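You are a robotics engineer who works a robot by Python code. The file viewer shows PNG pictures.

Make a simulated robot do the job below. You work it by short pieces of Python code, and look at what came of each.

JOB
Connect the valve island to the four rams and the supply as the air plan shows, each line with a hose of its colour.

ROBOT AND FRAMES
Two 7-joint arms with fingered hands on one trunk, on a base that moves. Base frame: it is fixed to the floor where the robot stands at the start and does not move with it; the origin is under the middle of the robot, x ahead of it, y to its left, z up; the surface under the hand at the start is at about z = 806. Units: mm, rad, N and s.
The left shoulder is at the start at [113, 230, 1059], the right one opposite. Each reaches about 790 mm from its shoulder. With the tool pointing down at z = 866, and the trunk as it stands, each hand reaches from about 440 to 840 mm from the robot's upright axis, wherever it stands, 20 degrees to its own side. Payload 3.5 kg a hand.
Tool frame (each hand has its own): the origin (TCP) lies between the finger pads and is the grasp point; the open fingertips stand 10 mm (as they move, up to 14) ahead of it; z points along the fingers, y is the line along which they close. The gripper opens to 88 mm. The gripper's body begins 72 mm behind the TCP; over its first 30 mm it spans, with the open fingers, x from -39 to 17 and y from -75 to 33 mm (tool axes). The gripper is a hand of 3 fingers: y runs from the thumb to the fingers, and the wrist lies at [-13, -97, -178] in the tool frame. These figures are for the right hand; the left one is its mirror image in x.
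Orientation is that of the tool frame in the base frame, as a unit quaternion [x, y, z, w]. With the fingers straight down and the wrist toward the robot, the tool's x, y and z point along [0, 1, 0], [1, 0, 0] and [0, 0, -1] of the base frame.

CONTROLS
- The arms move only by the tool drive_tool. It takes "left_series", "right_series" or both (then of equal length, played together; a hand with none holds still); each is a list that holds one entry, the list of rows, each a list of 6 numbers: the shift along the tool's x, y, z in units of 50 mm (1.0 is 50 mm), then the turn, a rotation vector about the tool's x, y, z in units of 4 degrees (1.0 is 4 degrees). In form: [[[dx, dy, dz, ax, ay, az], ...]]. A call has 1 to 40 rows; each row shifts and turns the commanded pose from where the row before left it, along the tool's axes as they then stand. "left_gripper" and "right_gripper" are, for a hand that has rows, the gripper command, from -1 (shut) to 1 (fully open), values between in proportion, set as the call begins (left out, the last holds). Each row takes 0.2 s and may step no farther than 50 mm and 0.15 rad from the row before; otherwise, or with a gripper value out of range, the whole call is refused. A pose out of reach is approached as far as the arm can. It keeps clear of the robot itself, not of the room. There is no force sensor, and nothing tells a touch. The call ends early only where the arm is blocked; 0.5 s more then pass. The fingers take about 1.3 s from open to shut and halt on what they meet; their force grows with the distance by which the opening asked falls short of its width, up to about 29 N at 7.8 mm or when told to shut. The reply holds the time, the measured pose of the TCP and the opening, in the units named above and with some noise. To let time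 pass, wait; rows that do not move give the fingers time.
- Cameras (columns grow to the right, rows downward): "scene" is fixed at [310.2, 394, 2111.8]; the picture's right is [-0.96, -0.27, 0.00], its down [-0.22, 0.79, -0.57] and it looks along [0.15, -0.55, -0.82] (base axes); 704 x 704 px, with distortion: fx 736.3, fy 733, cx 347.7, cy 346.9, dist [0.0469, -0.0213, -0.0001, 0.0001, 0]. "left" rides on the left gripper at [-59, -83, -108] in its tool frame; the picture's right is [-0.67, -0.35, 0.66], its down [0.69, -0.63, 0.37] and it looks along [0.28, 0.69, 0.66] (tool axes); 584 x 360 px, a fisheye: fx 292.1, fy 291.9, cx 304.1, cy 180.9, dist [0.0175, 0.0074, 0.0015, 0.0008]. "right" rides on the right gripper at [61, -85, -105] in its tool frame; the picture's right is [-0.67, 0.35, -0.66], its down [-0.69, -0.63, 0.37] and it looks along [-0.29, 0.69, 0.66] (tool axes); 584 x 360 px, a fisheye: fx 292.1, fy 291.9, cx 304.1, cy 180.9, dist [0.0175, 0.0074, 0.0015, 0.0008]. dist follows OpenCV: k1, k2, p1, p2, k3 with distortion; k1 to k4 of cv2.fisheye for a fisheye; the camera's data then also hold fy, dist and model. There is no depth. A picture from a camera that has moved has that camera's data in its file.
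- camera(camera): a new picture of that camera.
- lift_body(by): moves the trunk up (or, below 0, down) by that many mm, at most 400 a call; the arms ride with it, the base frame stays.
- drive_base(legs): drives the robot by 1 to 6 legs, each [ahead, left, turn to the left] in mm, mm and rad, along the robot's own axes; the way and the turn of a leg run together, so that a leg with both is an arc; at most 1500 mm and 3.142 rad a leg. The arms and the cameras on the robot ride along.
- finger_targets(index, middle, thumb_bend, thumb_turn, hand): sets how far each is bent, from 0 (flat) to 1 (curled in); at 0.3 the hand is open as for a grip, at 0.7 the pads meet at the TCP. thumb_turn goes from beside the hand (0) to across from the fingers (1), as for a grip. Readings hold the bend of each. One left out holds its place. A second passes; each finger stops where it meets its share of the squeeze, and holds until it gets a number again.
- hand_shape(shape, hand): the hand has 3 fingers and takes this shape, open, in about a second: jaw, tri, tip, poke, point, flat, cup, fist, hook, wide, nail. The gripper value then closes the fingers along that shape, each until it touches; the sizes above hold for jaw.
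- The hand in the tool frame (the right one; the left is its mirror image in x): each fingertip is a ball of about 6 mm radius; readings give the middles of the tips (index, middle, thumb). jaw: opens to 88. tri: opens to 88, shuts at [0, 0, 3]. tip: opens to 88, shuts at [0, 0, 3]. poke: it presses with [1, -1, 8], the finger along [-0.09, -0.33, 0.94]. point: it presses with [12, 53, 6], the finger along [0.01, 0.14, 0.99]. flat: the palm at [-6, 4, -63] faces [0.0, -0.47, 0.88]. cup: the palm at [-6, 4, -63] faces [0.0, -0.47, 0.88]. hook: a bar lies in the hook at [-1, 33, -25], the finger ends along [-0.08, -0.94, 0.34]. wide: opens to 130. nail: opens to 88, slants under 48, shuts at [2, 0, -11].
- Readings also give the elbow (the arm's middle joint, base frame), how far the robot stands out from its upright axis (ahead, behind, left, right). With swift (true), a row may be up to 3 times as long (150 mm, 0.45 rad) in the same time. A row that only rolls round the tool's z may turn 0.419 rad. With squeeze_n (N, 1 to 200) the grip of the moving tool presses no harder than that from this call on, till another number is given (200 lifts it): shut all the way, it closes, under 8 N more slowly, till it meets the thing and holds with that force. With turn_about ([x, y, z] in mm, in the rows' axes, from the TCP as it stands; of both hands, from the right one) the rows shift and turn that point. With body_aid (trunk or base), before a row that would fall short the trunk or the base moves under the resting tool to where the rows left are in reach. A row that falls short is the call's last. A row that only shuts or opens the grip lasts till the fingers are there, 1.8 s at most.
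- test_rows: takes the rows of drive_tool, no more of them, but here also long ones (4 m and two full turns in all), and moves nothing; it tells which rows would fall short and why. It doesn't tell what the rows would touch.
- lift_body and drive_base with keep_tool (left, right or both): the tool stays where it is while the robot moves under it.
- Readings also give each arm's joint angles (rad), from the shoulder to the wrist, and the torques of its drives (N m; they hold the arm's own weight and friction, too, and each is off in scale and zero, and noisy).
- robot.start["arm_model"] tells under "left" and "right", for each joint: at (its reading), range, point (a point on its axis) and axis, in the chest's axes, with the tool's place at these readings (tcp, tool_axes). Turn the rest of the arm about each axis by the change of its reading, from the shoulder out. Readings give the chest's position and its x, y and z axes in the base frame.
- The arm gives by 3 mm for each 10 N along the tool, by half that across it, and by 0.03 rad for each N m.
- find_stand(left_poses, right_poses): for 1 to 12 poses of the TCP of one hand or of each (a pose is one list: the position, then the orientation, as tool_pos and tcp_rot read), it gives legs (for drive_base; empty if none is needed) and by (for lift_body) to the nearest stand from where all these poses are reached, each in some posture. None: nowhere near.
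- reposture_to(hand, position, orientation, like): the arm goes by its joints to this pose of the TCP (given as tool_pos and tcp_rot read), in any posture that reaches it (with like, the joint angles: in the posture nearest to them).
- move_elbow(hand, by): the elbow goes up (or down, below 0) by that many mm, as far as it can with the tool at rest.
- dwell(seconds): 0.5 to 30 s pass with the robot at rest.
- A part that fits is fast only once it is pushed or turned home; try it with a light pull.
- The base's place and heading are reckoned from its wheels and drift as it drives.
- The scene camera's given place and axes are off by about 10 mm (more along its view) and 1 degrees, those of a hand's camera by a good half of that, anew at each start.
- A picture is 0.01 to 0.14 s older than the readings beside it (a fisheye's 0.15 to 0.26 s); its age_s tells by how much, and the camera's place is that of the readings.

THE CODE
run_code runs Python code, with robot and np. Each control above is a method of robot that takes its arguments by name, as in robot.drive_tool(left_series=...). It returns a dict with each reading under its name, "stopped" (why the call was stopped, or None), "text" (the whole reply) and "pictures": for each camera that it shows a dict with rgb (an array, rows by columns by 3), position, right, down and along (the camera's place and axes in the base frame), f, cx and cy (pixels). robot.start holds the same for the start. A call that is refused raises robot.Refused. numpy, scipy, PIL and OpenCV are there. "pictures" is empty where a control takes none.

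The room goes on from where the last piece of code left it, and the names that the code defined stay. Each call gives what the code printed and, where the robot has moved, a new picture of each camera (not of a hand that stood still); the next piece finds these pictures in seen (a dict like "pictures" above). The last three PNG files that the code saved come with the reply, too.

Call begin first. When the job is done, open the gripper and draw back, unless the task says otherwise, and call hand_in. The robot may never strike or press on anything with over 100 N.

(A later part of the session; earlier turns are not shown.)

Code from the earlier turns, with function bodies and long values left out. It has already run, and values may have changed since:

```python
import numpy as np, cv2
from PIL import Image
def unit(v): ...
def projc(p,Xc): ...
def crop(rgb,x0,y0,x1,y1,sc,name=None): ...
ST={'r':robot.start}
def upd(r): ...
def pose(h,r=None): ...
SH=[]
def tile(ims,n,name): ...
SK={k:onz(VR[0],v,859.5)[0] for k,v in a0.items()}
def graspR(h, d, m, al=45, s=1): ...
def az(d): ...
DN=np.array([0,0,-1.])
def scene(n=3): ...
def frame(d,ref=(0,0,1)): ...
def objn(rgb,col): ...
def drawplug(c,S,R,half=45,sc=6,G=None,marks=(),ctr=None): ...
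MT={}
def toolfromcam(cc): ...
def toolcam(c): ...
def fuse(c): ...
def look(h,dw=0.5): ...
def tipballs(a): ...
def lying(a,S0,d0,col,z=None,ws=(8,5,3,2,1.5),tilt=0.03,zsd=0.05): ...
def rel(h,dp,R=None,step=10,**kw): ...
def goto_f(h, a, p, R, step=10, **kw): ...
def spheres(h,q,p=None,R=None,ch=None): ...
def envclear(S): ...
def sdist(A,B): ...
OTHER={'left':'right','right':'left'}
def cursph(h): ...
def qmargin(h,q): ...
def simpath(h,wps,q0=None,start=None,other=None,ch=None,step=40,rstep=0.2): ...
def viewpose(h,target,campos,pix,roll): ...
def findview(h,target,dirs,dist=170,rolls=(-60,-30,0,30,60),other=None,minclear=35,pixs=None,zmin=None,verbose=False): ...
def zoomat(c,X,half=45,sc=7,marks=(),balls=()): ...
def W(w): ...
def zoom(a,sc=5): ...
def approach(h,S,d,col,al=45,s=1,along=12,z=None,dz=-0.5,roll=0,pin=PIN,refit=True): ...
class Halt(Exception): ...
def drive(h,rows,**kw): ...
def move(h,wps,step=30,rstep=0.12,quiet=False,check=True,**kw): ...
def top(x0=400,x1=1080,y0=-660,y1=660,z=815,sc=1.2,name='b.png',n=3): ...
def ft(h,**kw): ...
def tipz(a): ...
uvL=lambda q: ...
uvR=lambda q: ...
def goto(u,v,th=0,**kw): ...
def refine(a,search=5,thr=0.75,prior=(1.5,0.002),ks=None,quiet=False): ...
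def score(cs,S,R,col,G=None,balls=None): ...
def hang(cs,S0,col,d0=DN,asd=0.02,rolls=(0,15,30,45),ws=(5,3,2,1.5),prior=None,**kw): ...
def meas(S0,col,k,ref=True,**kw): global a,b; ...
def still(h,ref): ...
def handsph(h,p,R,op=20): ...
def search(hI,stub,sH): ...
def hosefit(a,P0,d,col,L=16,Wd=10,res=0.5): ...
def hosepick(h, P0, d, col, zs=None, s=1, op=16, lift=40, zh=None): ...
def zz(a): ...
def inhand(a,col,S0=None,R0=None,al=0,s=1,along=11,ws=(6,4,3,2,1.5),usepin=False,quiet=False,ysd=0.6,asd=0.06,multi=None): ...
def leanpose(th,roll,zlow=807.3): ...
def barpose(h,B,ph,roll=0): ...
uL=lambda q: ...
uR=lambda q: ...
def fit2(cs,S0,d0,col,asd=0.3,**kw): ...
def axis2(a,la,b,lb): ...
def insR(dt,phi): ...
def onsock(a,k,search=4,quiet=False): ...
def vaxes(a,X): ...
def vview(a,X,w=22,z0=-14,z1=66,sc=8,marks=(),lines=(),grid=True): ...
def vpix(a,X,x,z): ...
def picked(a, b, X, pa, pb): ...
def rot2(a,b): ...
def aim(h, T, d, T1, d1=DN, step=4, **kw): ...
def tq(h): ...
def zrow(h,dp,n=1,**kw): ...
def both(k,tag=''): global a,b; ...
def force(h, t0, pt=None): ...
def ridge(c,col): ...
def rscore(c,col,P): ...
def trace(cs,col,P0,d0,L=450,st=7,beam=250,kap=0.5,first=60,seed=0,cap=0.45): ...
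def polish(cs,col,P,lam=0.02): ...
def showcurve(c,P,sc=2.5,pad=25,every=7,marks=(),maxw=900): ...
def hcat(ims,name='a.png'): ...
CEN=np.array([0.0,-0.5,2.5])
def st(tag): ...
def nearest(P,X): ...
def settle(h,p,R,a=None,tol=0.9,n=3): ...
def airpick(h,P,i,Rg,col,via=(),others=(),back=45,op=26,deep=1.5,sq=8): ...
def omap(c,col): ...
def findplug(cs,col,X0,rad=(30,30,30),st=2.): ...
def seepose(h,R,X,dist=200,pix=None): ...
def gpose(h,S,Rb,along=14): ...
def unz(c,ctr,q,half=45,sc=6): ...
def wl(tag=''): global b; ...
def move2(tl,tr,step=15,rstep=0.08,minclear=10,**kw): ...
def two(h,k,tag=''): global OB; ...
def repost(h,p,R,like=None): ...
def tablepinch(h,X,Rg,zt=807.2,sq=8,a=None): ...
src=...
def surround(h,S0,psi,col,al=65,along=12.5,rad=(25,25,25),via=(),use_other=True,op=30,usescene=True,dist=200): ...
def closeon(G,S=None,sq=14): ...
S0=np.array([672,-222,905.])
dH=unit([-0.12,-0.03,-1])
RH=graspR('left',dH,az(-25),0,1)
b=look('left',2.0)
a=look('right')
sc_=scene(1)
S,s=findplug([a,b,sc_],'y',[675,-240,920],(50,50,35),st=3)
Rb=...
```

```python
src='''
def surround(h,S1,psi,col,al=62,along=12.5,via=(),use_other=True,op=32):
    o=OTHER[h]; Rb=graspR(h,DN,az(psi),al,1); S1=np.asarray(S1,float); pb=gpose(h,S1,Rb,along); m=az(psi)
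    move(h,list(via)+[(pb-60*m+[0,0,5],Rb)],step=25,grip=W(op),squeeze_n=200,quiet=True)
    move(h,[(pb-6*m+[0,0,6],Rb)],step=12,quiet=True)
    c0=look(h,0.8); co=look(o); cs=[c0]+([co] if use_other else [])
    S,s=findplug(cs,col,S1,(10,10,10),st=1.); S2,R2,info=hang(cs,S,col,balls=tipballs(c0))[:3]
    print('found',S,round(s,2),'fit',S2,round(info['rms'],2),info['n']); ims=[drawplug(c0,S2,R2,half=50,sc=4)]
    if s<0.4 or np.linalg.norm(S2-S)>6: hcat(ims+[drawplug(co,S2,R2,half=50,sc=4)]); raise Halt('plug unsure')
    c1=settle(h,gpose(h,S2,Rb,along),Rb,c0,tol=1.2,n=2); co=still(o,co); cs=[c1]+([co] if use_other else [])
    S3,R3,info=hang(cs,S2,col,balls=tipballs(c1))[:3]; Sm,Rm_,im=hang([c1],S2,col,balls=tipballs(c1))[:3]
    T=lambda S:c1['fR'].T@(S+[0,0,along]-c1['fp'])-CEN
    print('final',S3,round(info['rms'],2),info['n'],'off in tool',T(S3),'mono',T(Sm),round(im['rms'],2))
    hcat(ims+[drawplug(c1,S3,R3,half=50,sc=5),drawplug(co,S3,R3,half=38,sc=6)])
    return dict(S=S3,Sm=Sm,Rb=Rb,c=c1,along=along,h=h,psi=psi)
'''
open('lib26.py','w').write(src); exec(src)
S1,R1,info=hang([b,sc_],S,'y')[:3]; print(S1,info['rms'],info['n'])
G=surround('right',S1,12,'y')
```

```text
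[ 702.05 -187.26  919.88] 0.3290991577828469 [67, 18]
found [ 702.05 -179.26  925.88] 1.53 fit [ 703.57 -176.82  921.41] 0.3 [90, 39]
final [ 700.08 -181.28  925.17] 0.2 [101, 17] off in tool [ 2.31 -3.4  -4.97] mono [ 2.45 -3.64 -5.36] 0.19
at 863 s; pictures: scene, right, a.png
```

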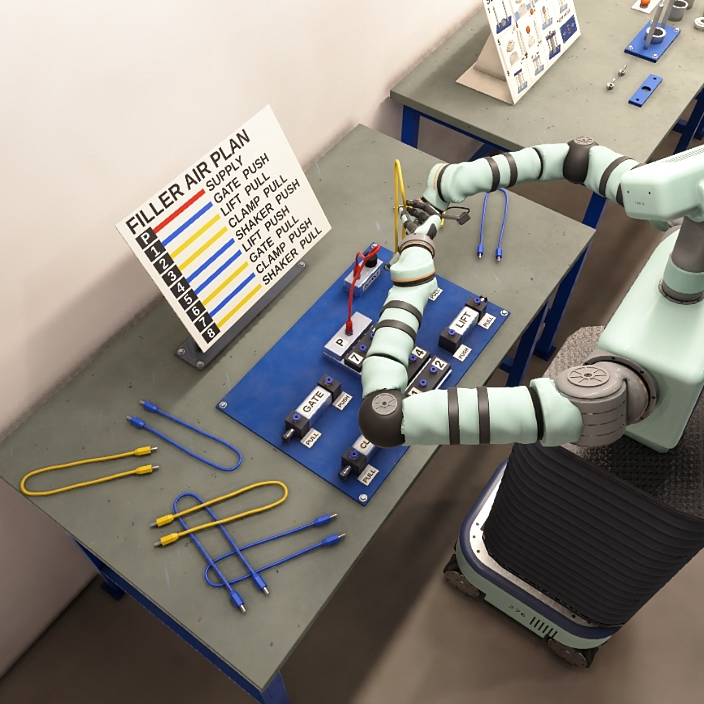

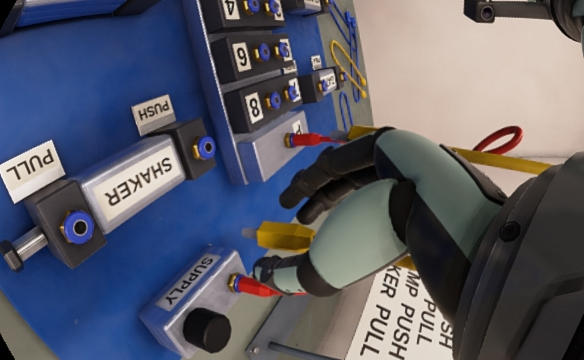

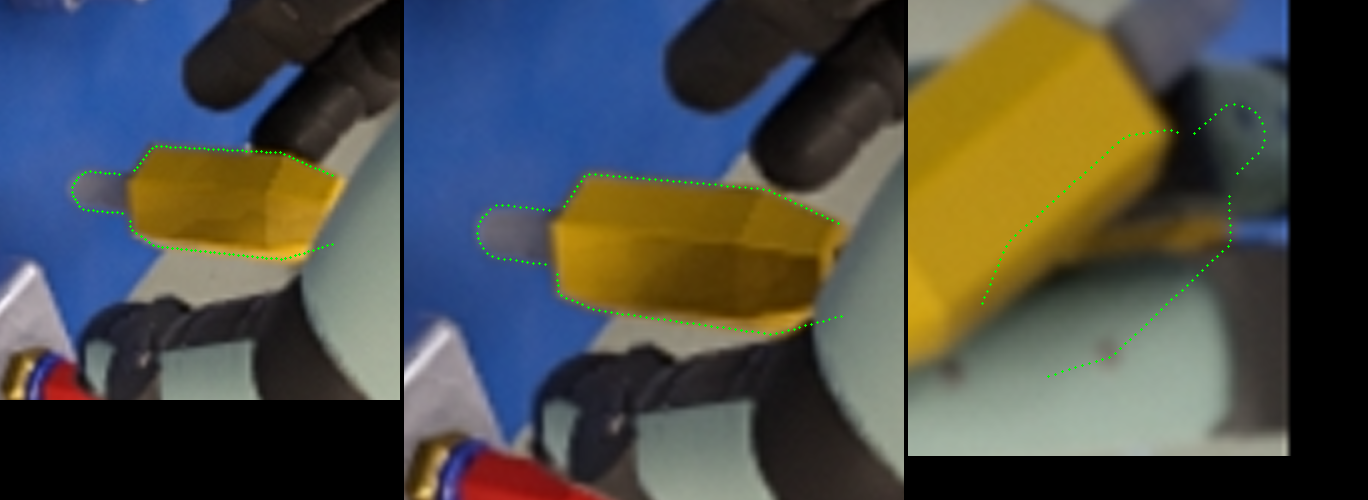

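```python
c1=G['c']
S3,R3,info=hang([c1,b],G['Sm'],'y',balls=tipballs(c1))[:3]; print(S3,G['Sm'],info['rms'],info['n'])
Sb,Rb_,info=hang([b],S3,'y')[:3]; print('left mono',Sb,info['rms'])
hcat([drawplug(c1,S3,R3,half=50,sc=5),drawplug(b,S3,R3,half=38,sc=6)])
```

```text
[ 698.87 -181.84  925.3 ] [ 699.83 -181.58  925.45] 0.3392327238191297 [103, 73]
left mono [ 699.91 -184.14  922.67] 0.2101757499248415
at 863 s; pictures: a.png
```

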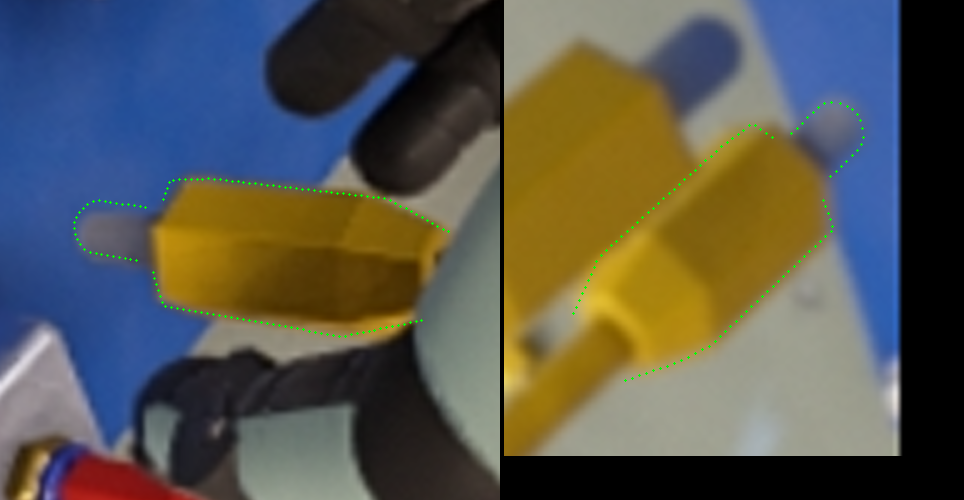

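```python
src='''
def centre(G,col,S=None,n=3):
    h=G['h']; S=G['Sm'] if S is None else S; c=G['c']
    for i in range(n):
        e=gpose(h,S,G['Rb'],G['along'])-c['fp']
        if np.linalg.norm(e)<1.0 and i>0: break
        zrow(h,e,max(1,int(np.ceil(np.linalg.norm(e)/4)))); c=look(h,0.6)
        S,R,im=hang([c],S,col,balls=tipballs(c))[:3]; print('centre',c['fR'].T@(S+[0,0,G['along']]-c['fp'])-CEN,round(im['rms'],2),im['n'])
    G['c']=c; G['S']=G['Sm']=S; G['im']=drawplug(c,S,R,half=50,sc=5)
def closeon(G,sq=14,tol=1.6):
    h=G['h']; e=gpose(h,G['S'],G['Rb'],G['along'])-G['c']['fp']; ims=[G['im']]
    if np.linalg.norm(e)>tol: hcat(ims); raise Halt('not centred')
    drive(h,[[0]*6],grip=-1,squeeze_n=8); c=look(h,0.5); print('8N',ST['r'][h+'_grip_width'],c['tips'].ravel()); ims.append(zoom(c,3.4))
    drive(h,[[0]*6]*2,grip=-1,squeeze_n=sq)
    for i in range(2):
        c=look(h,1.5); print(ST['r'][h+'_grip_width'],c['tips'].ravel()); ims.append(zoom(c,3.4))
    hcat(ims); return c
'''
open('lib27.py','w').write(src); exec(src)
centre(G,'y'); a=closeon(G)
```

```text
centre [ 0.3  -0.3  -0.05] 0.15 [101]
8N 3.5 [ 7.5  7.3  2.5 -6.5 10.   3.3 -0.3 -9.8  2.9]
2.6 [ 7.5  5.1  2.2 -7.9  9.8  3.9 -1.1 -9.4  3.6]
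2.6 [ 7.5  5.1  2.2 -7.9  9.8  3.9 -1.1 -9.4  3.6]
at 871 s; pictures: scene, right, a.png
```

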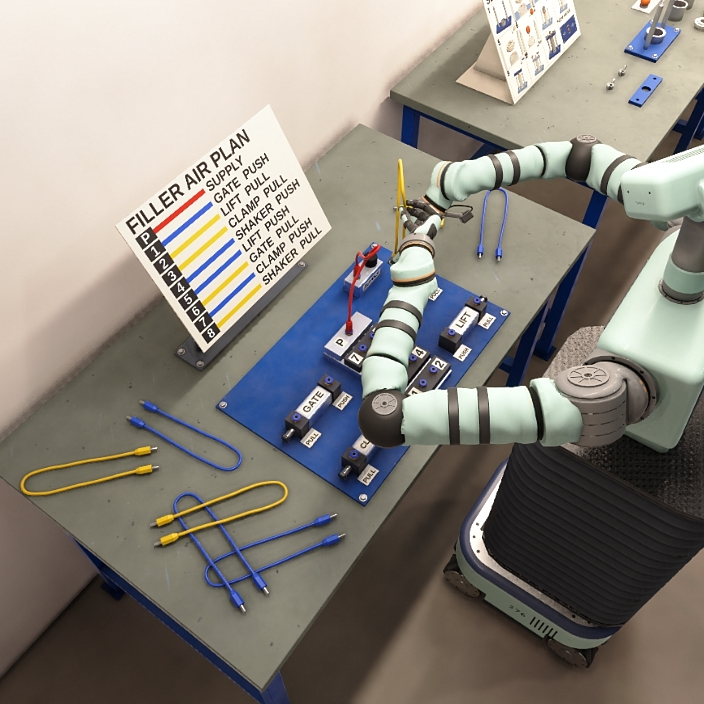

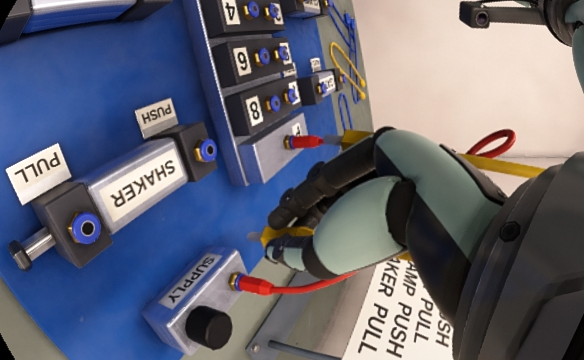

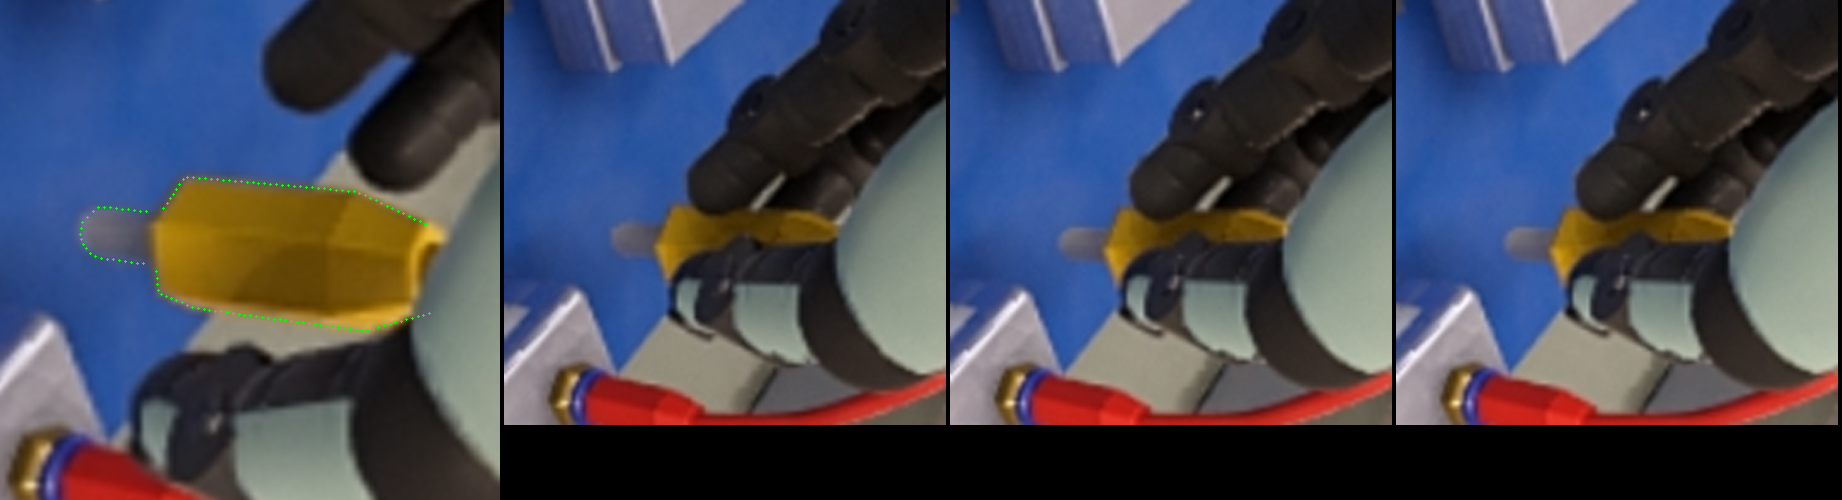

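```python
drive('right',[[0]*6]*2,grip=W(30),squeeze_n=8)
c=look('right',1.0); S,R,im=hang([c],G['S'],'y',asd=0.15,balls=tipballs(c))[:3]; print(S-G['S'],R[:,2],im['rms'])
ax=-R[:,2]; print('in tool',c['fR'].T@(S+12.5*ax-c['fp']),c['fR'].T@R[:,2]); i0=drawplug(c,S,R,half=50,sc=5)
hcat([i0])
```

```text
[-0.52  1.64 -0.68] [-0.09  0.02 -1.  ] 0.14724426084229641
in tool [-0.17  0.42  3.54] [0.55 0.04 0.84]
at 873 s; pictures: scene, right, a.png
```

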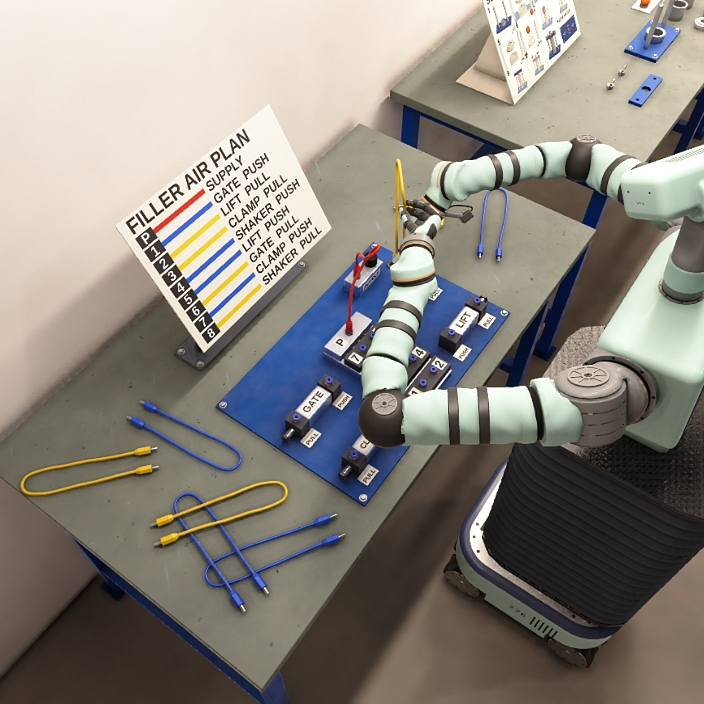

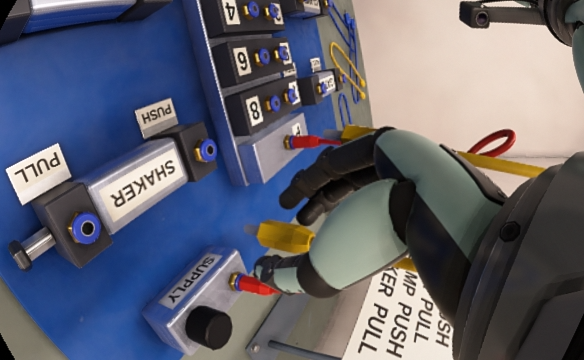

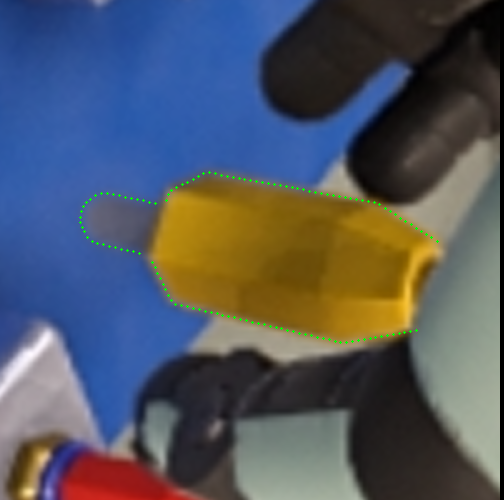

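```python
nW=c['fR']@np.array([0.84,0,-0.55]); zrow('right',-2.5*nW+c['fR']@[0,0.8,0],2); c=look('right',0.6)
S,R,im=hang([c],S,'y',d0=R[:,2],asd=0.1,balls=tipballs(c))[:3]; print('in tool',c['fR'].T@(S-12.5*R[:,2]-c['fp']),c['fR'].T@R[:,2])
G['c']=c; G['im']=drawplug(c,S,R,half=50,sc=5); a=closeon(G,tol=99)
```

```text
in tool [ 2.56 -0.23  2.38] [0.54 0.04 0.84]
8N 3.2 [  8.1   9.6   4.3  -7.2   2.7   3.3  -0.3 -11.3   2.6]
0.0 [ 8.3 10.   5.2 -6.7 -2.   1.8 -1.8 -8.7  1.9]
0.0 [ 8.3 10.   5.2 -6.7 -2.   1.8 -1.8 -8.7  1.9]
at 881 s; pictures: scene, right, a.png
```

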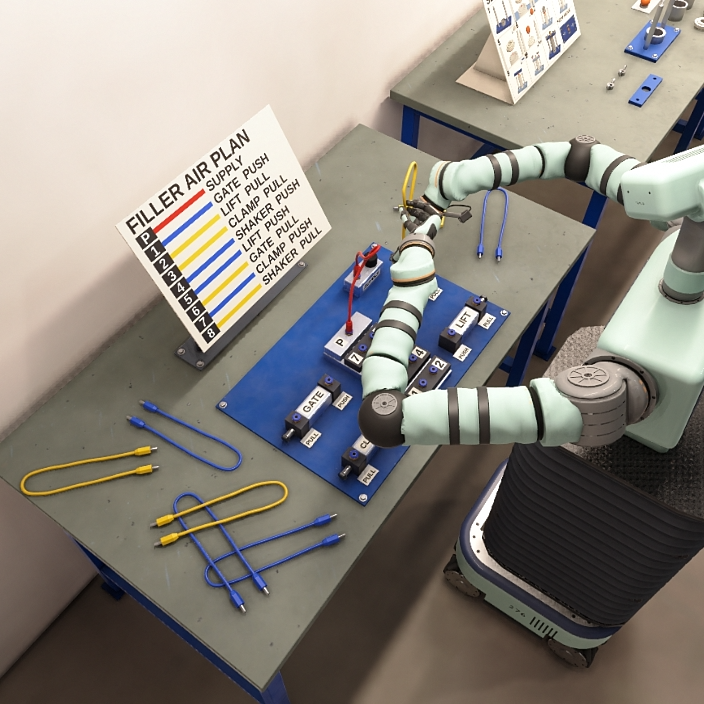

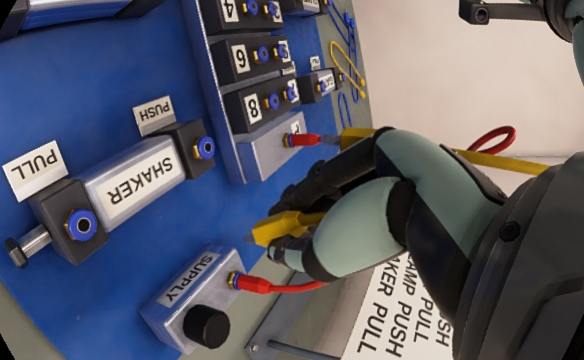

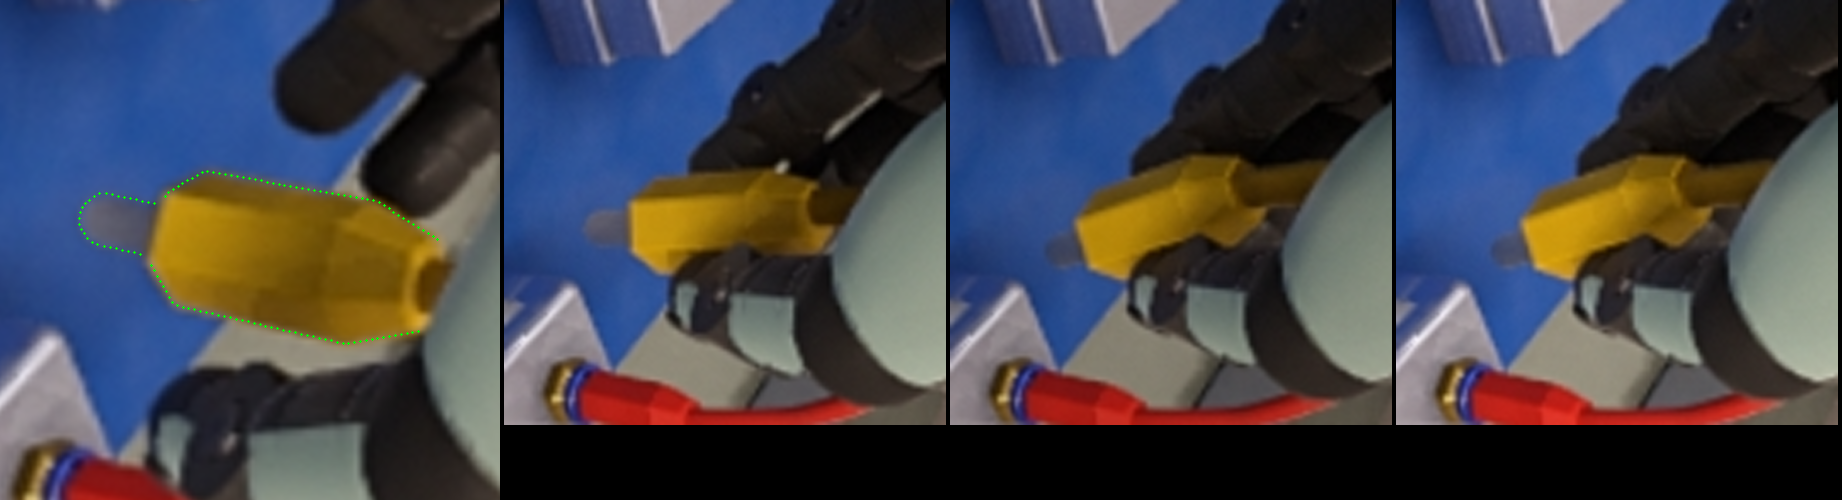

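```python
src='''
NT={'right':0.8,'left':0.0}
def toolplug(c,S,R,along):
    sg=1 if c['h']=='right' else -1; d=c['fR'].T@R[:,2]; v=c['fR'].T@(S-along*R[:,2]-c['fp'])-CEN
    n=unit(np.cross([0,1.,0],d))*sg; y=np.cross(d,n)*sg
    return np.array([v@n,v@y,v@d]),np.array([n,y,d]).T
def grab(h,S,col,d0=DN,along=13,nt=None,sq=14,tries=3,free=True,tol=2.6):
    nt=NT[h] if nt is None else nt; ims=[]; R=frame(d0)
    for k in range(tries):
        c=look(h,0.8)
        for i in range(4):
            S,R,im=hang([c],S,col,d0=R[:,2],asd=0.02 if (free and k==0) else 0.1,balls=tipballs(c))[:3]; o,B=toolplug(c,S,R,along); e=o-[nt,0,0]
            print(' plug n,y,along',o,'rms %.2f'%im['rms'],im['n'],'d',B[:,2])
            if im['rms']>0.33 or im['n'][0]<60 or np.linalg.norm(e)>14: hcat(ims+[drawplug(c,S,R,half=50,sc=4)]); raise Halt('poor fit')
            if abs(e[0])<0.5 and abs(e[1])<1.5 and abs(e[2])<1.2: break
            if i==3: break
            zrow(h,c['fR']@B@e,max(1,int(np.ceil(np.linalg.norm(e)/4)))); c=look(h,0.6)
        ims.append(drawplug(c,S,R,half=45,sc=4))
        drive(h,[[0]*6],grip=-1,squeeze_n=7); c=look(h,0.4); t=c['tips']; df=t[0,1]-t[1,1]; print('closed',t.ravel(),'diff %.1f'%df); ims.append(zoom(c,2.9))
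        if abs(df)<=tol and t[0,1]+t[1,1]-2*t[2,1]>30:
            drive(h,[[0]*6]*2,grip=-1,squeeze_n=sq); c=look(h,2.0); print('firm',c['tips'].ravel()); ims.append(zoom(c,2.9)); hcat(ims[-5:]); return c
        nt=o[0]-np.clip(df/4.5,-1.6,1.6); drive(h,[[0]*6]*2,grip=W(28))
    hcat(ims[-5:]); raise Halt('not balanced')
'''
open('lib28.py','w').write(src); exec(src)
drive('right',[[0]*6]*2,grip=W(30),squeeze_n=8); upd(robot.dwell(seconds=1))
a=grab('right',S,'y',d0=R[:,2],free=False)
```

```text
plug n,y,along [ 3.1  -0.21  0.55] rms 0.15 [101] d [0.55 0.03 0.84]
 plug n,y,along [ 1.14  0.26 -0.16] rms 0.15 [100] d [0.54 0.04 0.84]
Traceback (most recent call last):
  File "code154", line 27, in <module>
    a=grab('right',S,'y',d0=R[:,2],free=False)
  File "code6", line 3, in snap
    r=upd(robot.dwell(seconds=dw)); c=picW(robot.camera(camera=h)['pictures'][h])
          ~~~~~~~~~~~^^^^^^^^^^^^
Refused: 0.4 is not a number from 0.5 to 30
at 888 s; pictures: scene
```

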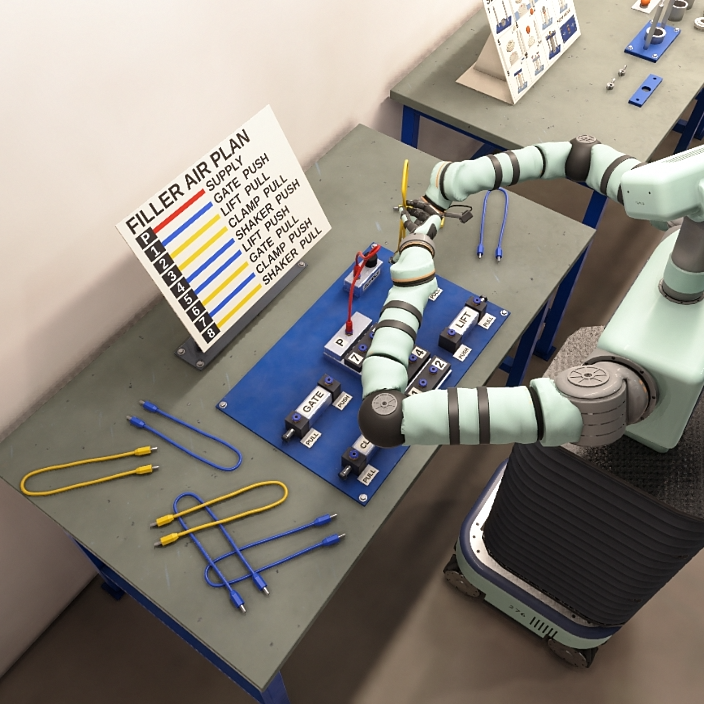

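```python
src=open('lib28.py').read().replace('look(h,0.4)','look(h,0.5)'); open('lib28.py','w').write(src); exec(src)
a=look('right'); print(a['tips'].ravel()); Image.fromarray(zoom(a,4)).save('a.png')
```

```text
[  8.4   7.5   4.8  -7.2   6.3   3.   -1.6 -12.2   3.1]
at 888 s; pictures: scene, a.png
```

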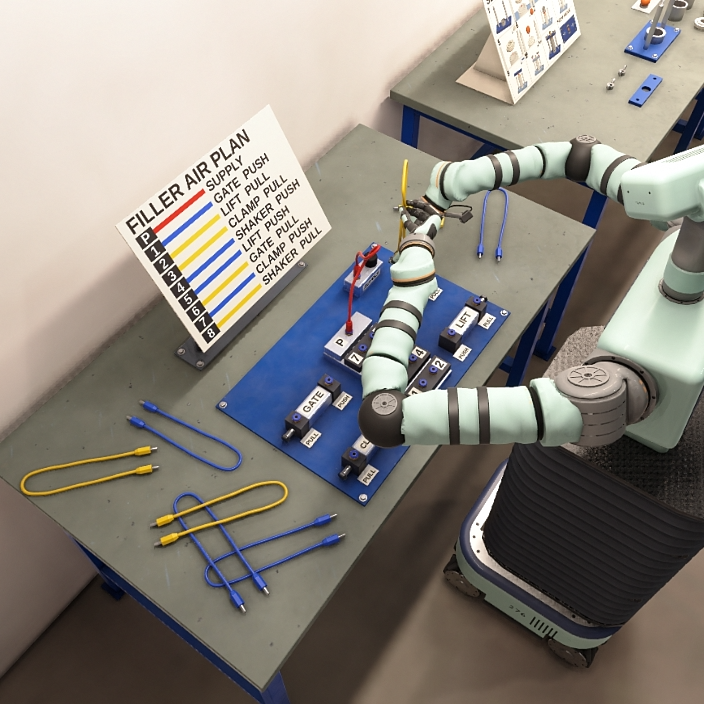

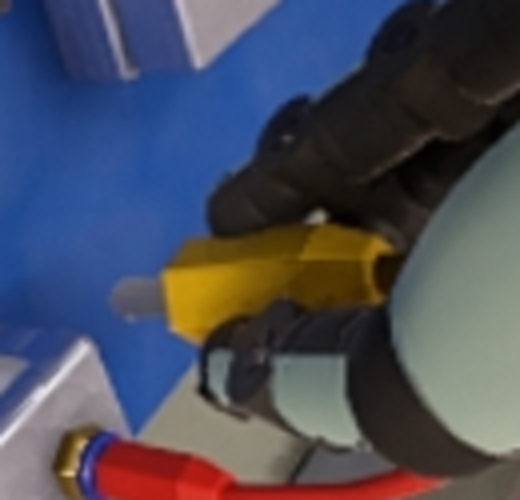

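```python
ims=[]
drive('right',[[0]*6]*2,grip=-1,squeeze_n=14); a=look('right',1.5); print(a['tips'].ravel()); ims.append(zoom(a,3.4))
Rb2=graspR('right',DN,az(10),82,1)
move('right',[([690,-215,940],None),(SK['Sl']+[0,0,70],Rb2)],step=10,rstep=0.06); a=look('right',1.0); print(a['tips'].ravel()); ims.append(zoom(a,3.4))
a=look('right',2.0); print(a['tips'].ravel()); ims.append(zoom(a,3.4)); b=look('left')
hcat(ims)
```

```text
[  8.6   5.    4.2  -8.1   5.7   3.3  -5.5 -11.    2.3]
right at [ 662.67 -243.61  930.6 ] err [-1.   -0.31  0.8 ] rot 0.3 w 0.0 margin 0.64
[  9.    5.5   3.8  -7.    5.5   3.9  -4.6 -10.2   3. ]
[10.   7.3  4.9 -7.6  3.   3.1 -4.1 -9.1  3.2]
at 897 s; pictures: scene, right, a.png
```

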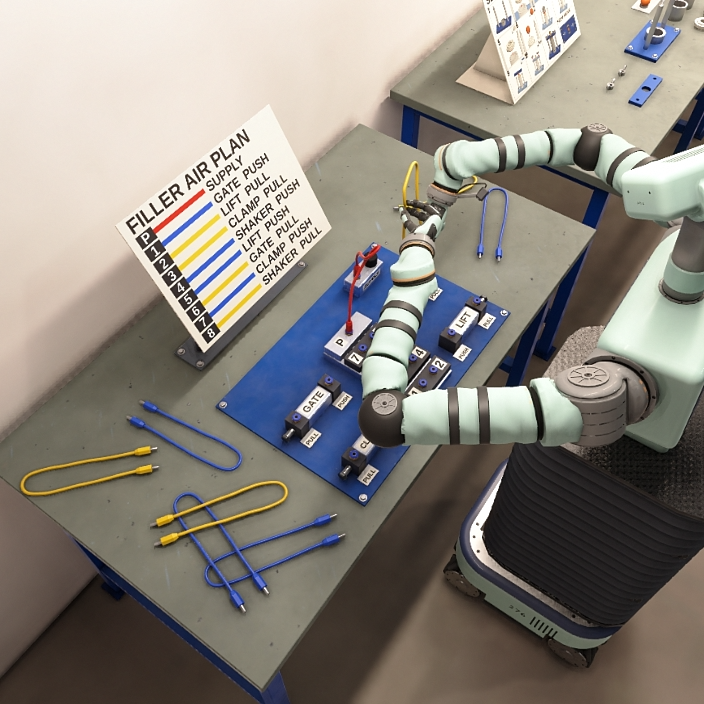

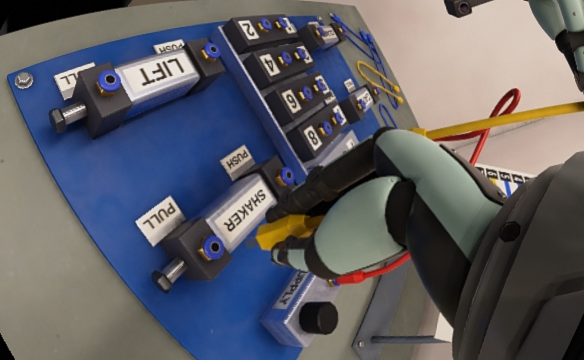

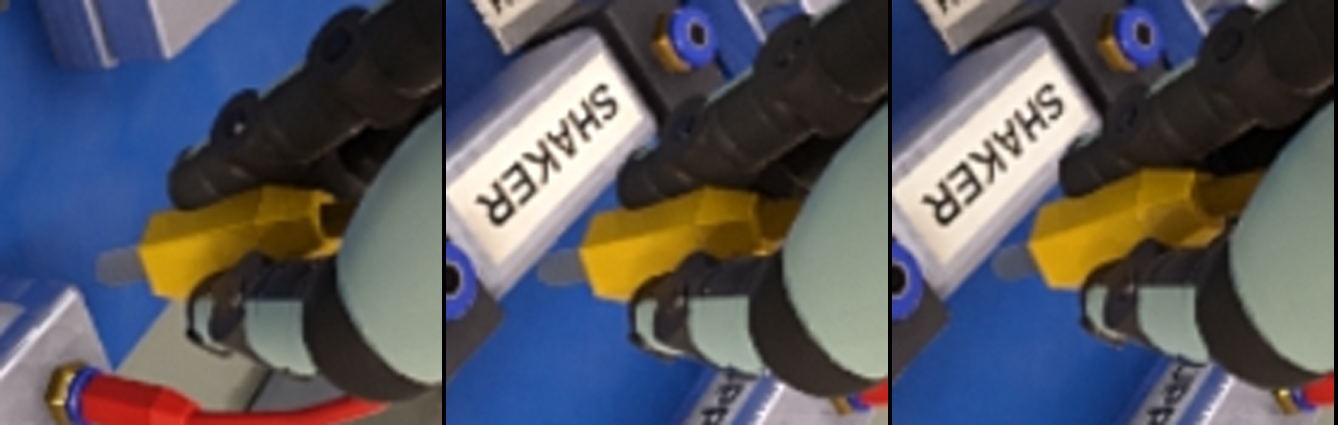

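```python
ims=[]
drive('right',[[0]*6]*2,grip=-1,squeeze_n=7)
for i in range(3):
    a=look('right',1.5); print(a['tips'].ravel()); ims.append(zoom(a,3.4))
b=look('left'); ims.append(zoomat(b,a['fp'],45,5))
hcat(ims); Image.fromarray(crop(b['rgb'],0,0,584,360,2)).save('b.png')
```

```text
[11.7  6.4  5.2 -6.8  2.6  3.7 -3.7 -7.8  2.3]
[  9.6   6.    5.   -7.8   1.8   3.9  -5.  -10.6   3.2]
[  9.6   6.    5.   -7.8   1.8   3.9  -5.  -10.6   3.2]
at 903 s; pictures: scene, a.png, b.png
```

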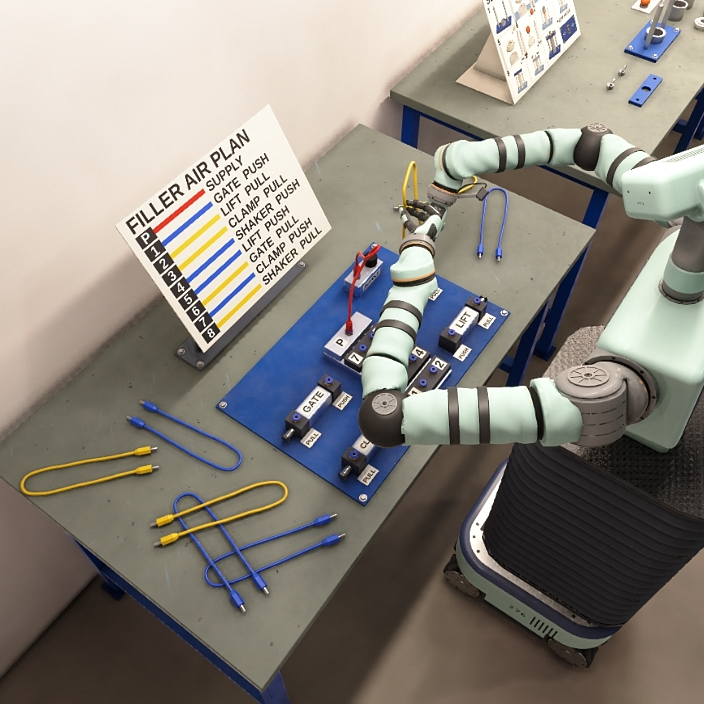

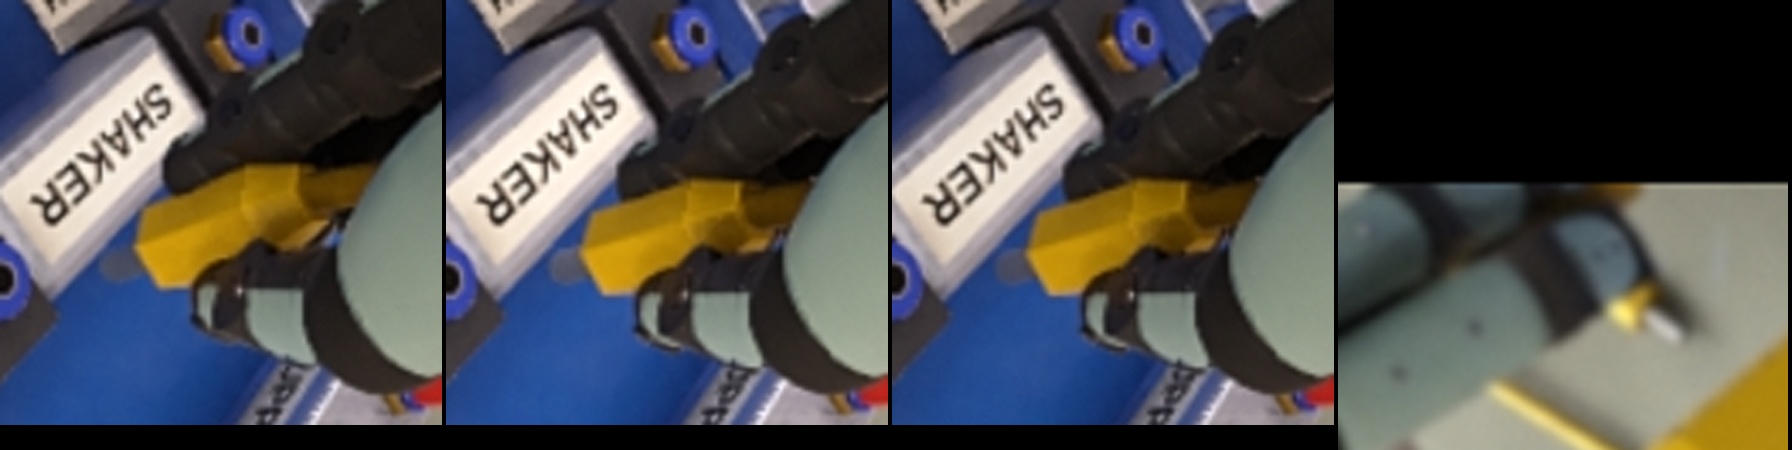

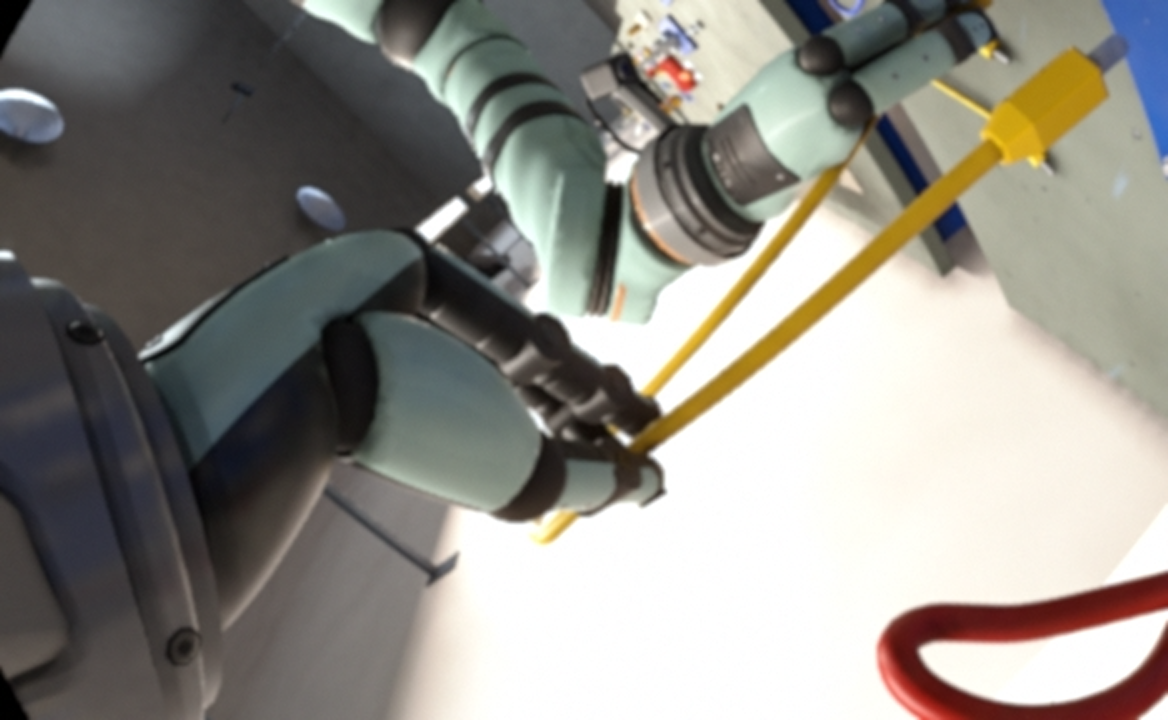

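```python
Rb=graspR('right',DN,az(12),70,1); pb=gpose('right',[699.5,-181,925],Rb,13)
move('right',[(pb+[-3,-15,2],None),(pb,Rb)],step=10,rstep=0.06,quiet=True)
drive('right',[[0]*6]*2,grip=W(30),squeeze_n=8); a=look('right',2.0)
S,s=findplug([a],'y',[699.5,-181,925],(6,6,6),st=1.); S,R,im=hang([a],S,'y',asd=0.15,balls=tipballs(a))[:3]
print(S,R[:,2],im['rms'],toolplug(a,S,R,13.5)[0],'roll',np.degrees(np.arctan2(*(a['fR'][:,1]@R[:,:2])[::-1]))%60)
Image.fromarray(drawplug(a,S,R,half=60,sc=5)).save('a.png')
```

```text
[ 698.93 -179.61  924.49] [-0.07  0.03 -1.  ] 0.13560445413878297 [ 0.28  0.58 -0.25] roll 33.434424219107754
at 910 s; pictures: scene, right, a.png
```

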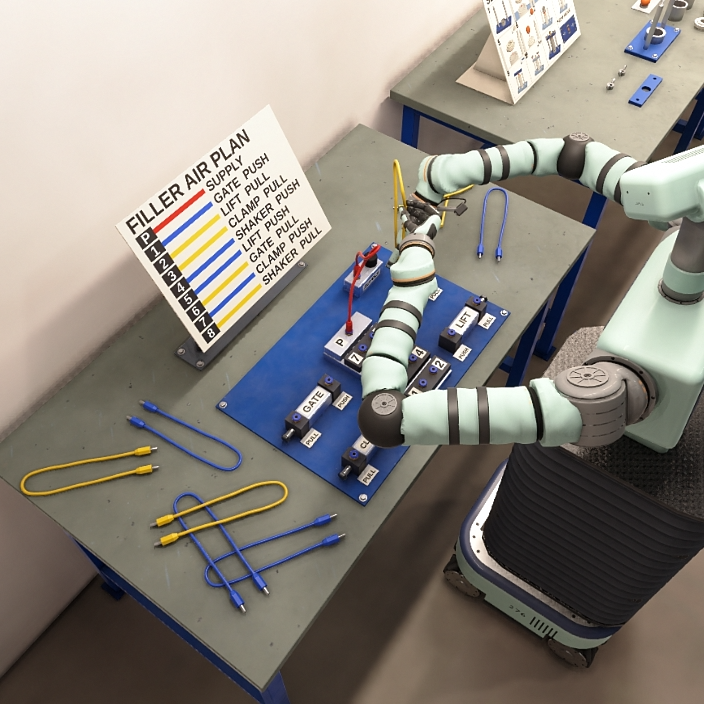

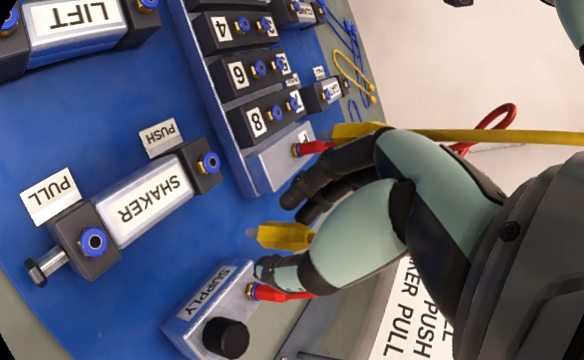

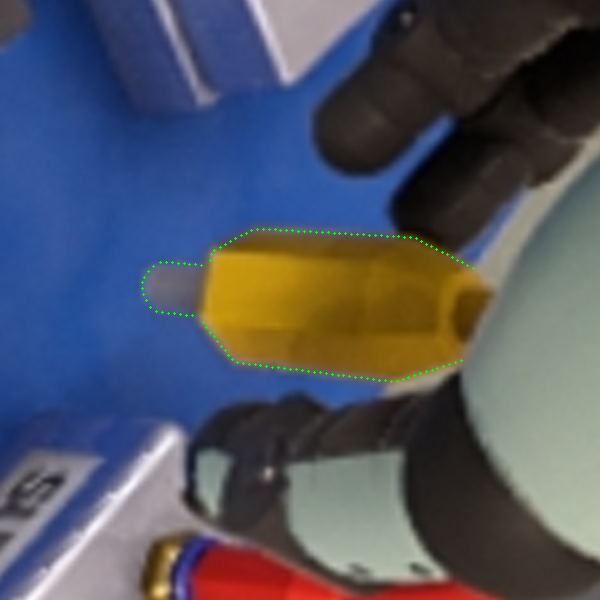

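```python
ims=[]
drive('right',[[0]*6],grip=-1,squeeze_n=7); a=look('right'); print(a['tips'].ravel(),ST['r']['right_bend']); ims.append(zoom(a,3.4))
drive('right',[[0]*6]*2,grip=-1,squeeze_n=11)
for i in range(3):
    a=look('right',1.5); print(a['tips'].ravel(),ST['r']['right_bend']); ims.append(zoom(a,3.4))
hcat(ims)
```

```text
[ 7.5 11.5  3.  -7.6  8.   2.3 -0.6 -8.9  2. ] [0.65, 0.68, 0.67, 1.0]
[ 7.5 11.5  3.  -7.6  8.   2.3 -0.6 -8.9  2. ] [0.65, 0.69, 0.67, 1.0]
[ 8.4  9.7  2.5 -7.   7.8  2.9 -1.  -8.9  2.2] [0.66, 0.68, 0.67, 1.0]
[ 8.4  9.7  2.5 -7.   7.8  2.9 -1.  -8.9  2.2] [0.66, 0.68, 0.67, 1.0]
at 917 s; pictures: scene, right, a.png
```

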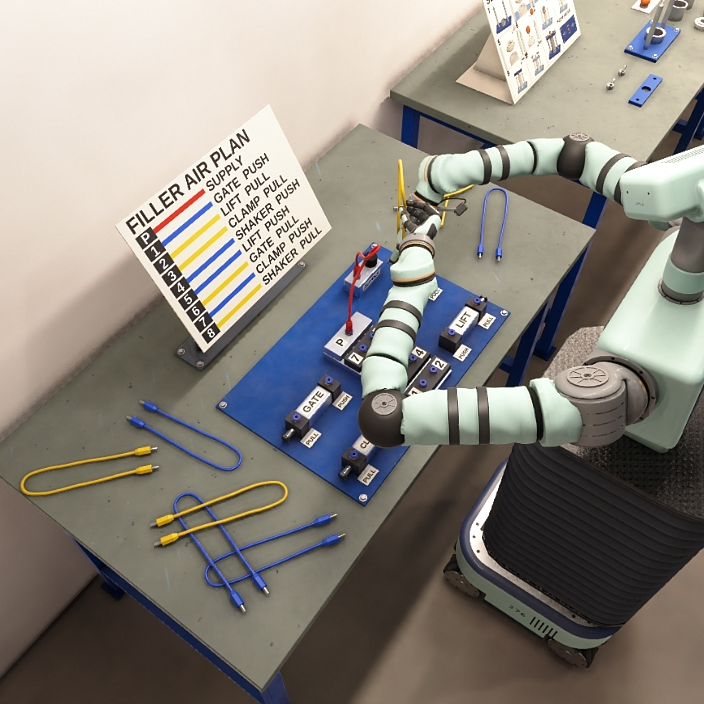

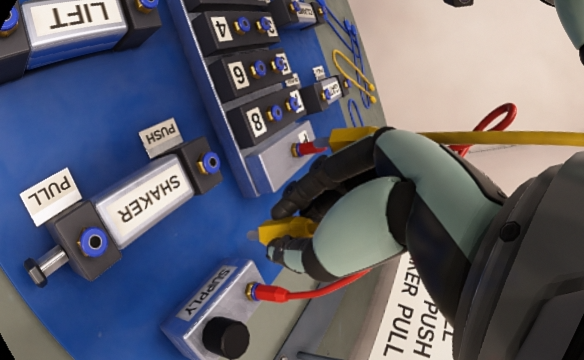

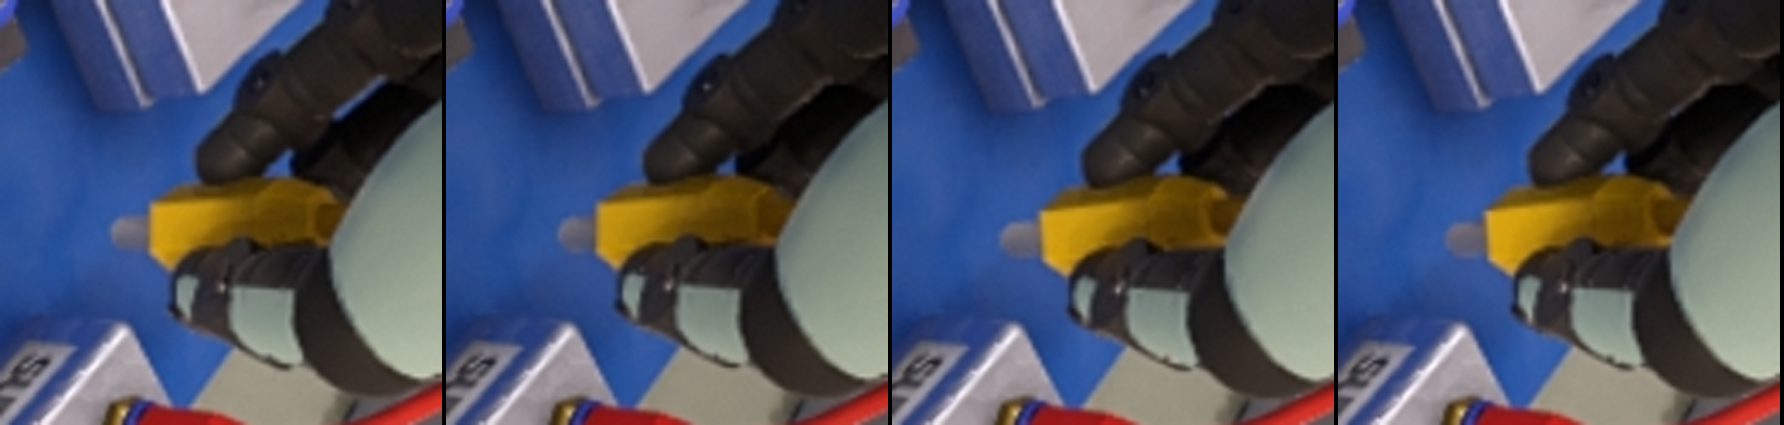

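```python
src='''
def pixof(h,p,R,X):
    t,Rm=MT[h]; c0=SH[0] if SH[0]['h']==h else SH[1]
    return projc(c0,(np.atleast_2d(X)-(p+R@t))@(R@Rm))[0]
'''
open('lib29.py','w').write(src); exec(src)
k='Sl'; Rb2=graspR('right',DN,az(5),76,1); pT=SK[k]+[0,0,55]
wT=simpath('right',[(pT,Rb2)],other=np.array([[0,0,3000,1.]])); O=spheres('right',wT['q'],pT,Rb2)
for pos in [[660,-110,1080],[690,-130,1060]]:
  for psi in [-25,-40,-55]:
    for al in [0,20,35]:
        RH=graspR('left',DN,az(psi),al,1); w=simpath('left',[(pos,RH)],other=O); cam=np.array(pos)+RH@MT['left'][0]-SK[k]
        print(pos,psi,al,pixof('left',np.array(pos),RH,SK[k]).round(0),'az %.0f el %.0f d %.0f'%(np.degrees(np.arctan2(cam[1],cam[0])),np.degrees(np.arcsin(cam[2]/np.linalg.norm(cam))),np.linalg.norm(cam)),w['err'],w['margin'],w['env'],w['other'])
```

```text
[660, -110, 1080] -25 0 [459. -14.] az 104 el 31 d 313 0.0 0.48 128.0 95.33
[660, -110, 1080] -25 20 [462.  57.] az 106 el 36 d 343 0.0 0.5 168.79 96.38
[660, -110, 1080] -25 35 [451. 104.] az 106 el 40 d 363 0.0 0.47 178.96 90.88
[660, -110, 1080] -40 0 [484.  13.] az 96 el 30 d 317 0.0 0.6 128.0 99.52
[660, -110, 1080] -40 20 [476.  85.] az 98 el 35 d 348 0.0 0.6 169.22 99.28
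[660, -110, 1080] -40 35 [458. 132.] az 98 el 39 d 368 0.0 0.48 179.99 92.74
[660, -110, 1080] -55 0 [510.  39.] az 88 el 30 d 318 0.0 0.65 128.0 93.84
[660, -110, 1080] -55 20 [492. 113.] az 90 el 35 d 349 0.0 0.65 168.28 93.52
[660, -110, 1080] -55 35 [468. 160.] az 90 el 39 d 369 0.0 0.62 176.9 90.17
[690, -130, 1060] -25 0 [435. -31.] az 98 el 30 d 281 0.0 0.59 108.0 78.79
[690, -130, 1060] -25 20 [450.  36.] az 100 el 36 d 310 0.0 0.6 152.78 82.33
[690, -130, 1060] -25 35 [445.  83.] az 101 el 40 d 330 0.0 0.51 172.3 81.29
[690, -130, 1060] -40 0 [456.  -4.] az 90 el 29 d 289 0.0 0.68 108.0 84.68
[690, -130, 1060] -40 20 [459.  64.] az 92 el 35 d 318 0.0 0.68 152.78 86.14
[690, -130, 1060] -40 35 [448. 110.] az 92 el 39 d 338 0.0 0.51 173.32 83.53
[690, -130, 1060] -55 0 [479.  21.] az 81 el 29 d 293 0.0 0.7 108.0 85.57
[690, -130, 1060] -55 20 [472.  91.] az 83 el 34 d 323 0.0 0.7 152.78 85.62
[690, -130, 1060] -55 35 [455. 136.] az 83 el 39 d 342 0.0 0.63 146.9 84.01
at 917 s; pictures: none, as the robot has not moved
```

```python
RH=graspR('left',DN,az(-45),22,1)
move2(([670,-125,1075],RH),(pT,Rb2),step=10,rstep=0.06)
a=onsock(look('right',1.0),k); b=onsock(look('left'),k); print(a['tips'].ravel(),b['tips'].ravel())
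tile([vview(a,SK[k],sc=9,z1=80,w=28),vview(b,SK[k],sc=9,z1=80,w=28)],2,'a.png')
```

```text
move2 clear 30 62 [-0.03  0.53  0.  ] [ 0.84 -1.54 -0.5 ]
onsock right [1.16 0.17 0.65] 0.9
no socket left 0.4186559319496155
[ 6.2 11.1  3.4 -7.   7.8  2.9 -0.5 -9.5  1.8] [-10.7   2.7   4.4   7.9   4.    3.9  -1.4 -10.9   3.4]
at 921 s; pictures: scene, right, left, a.png
```

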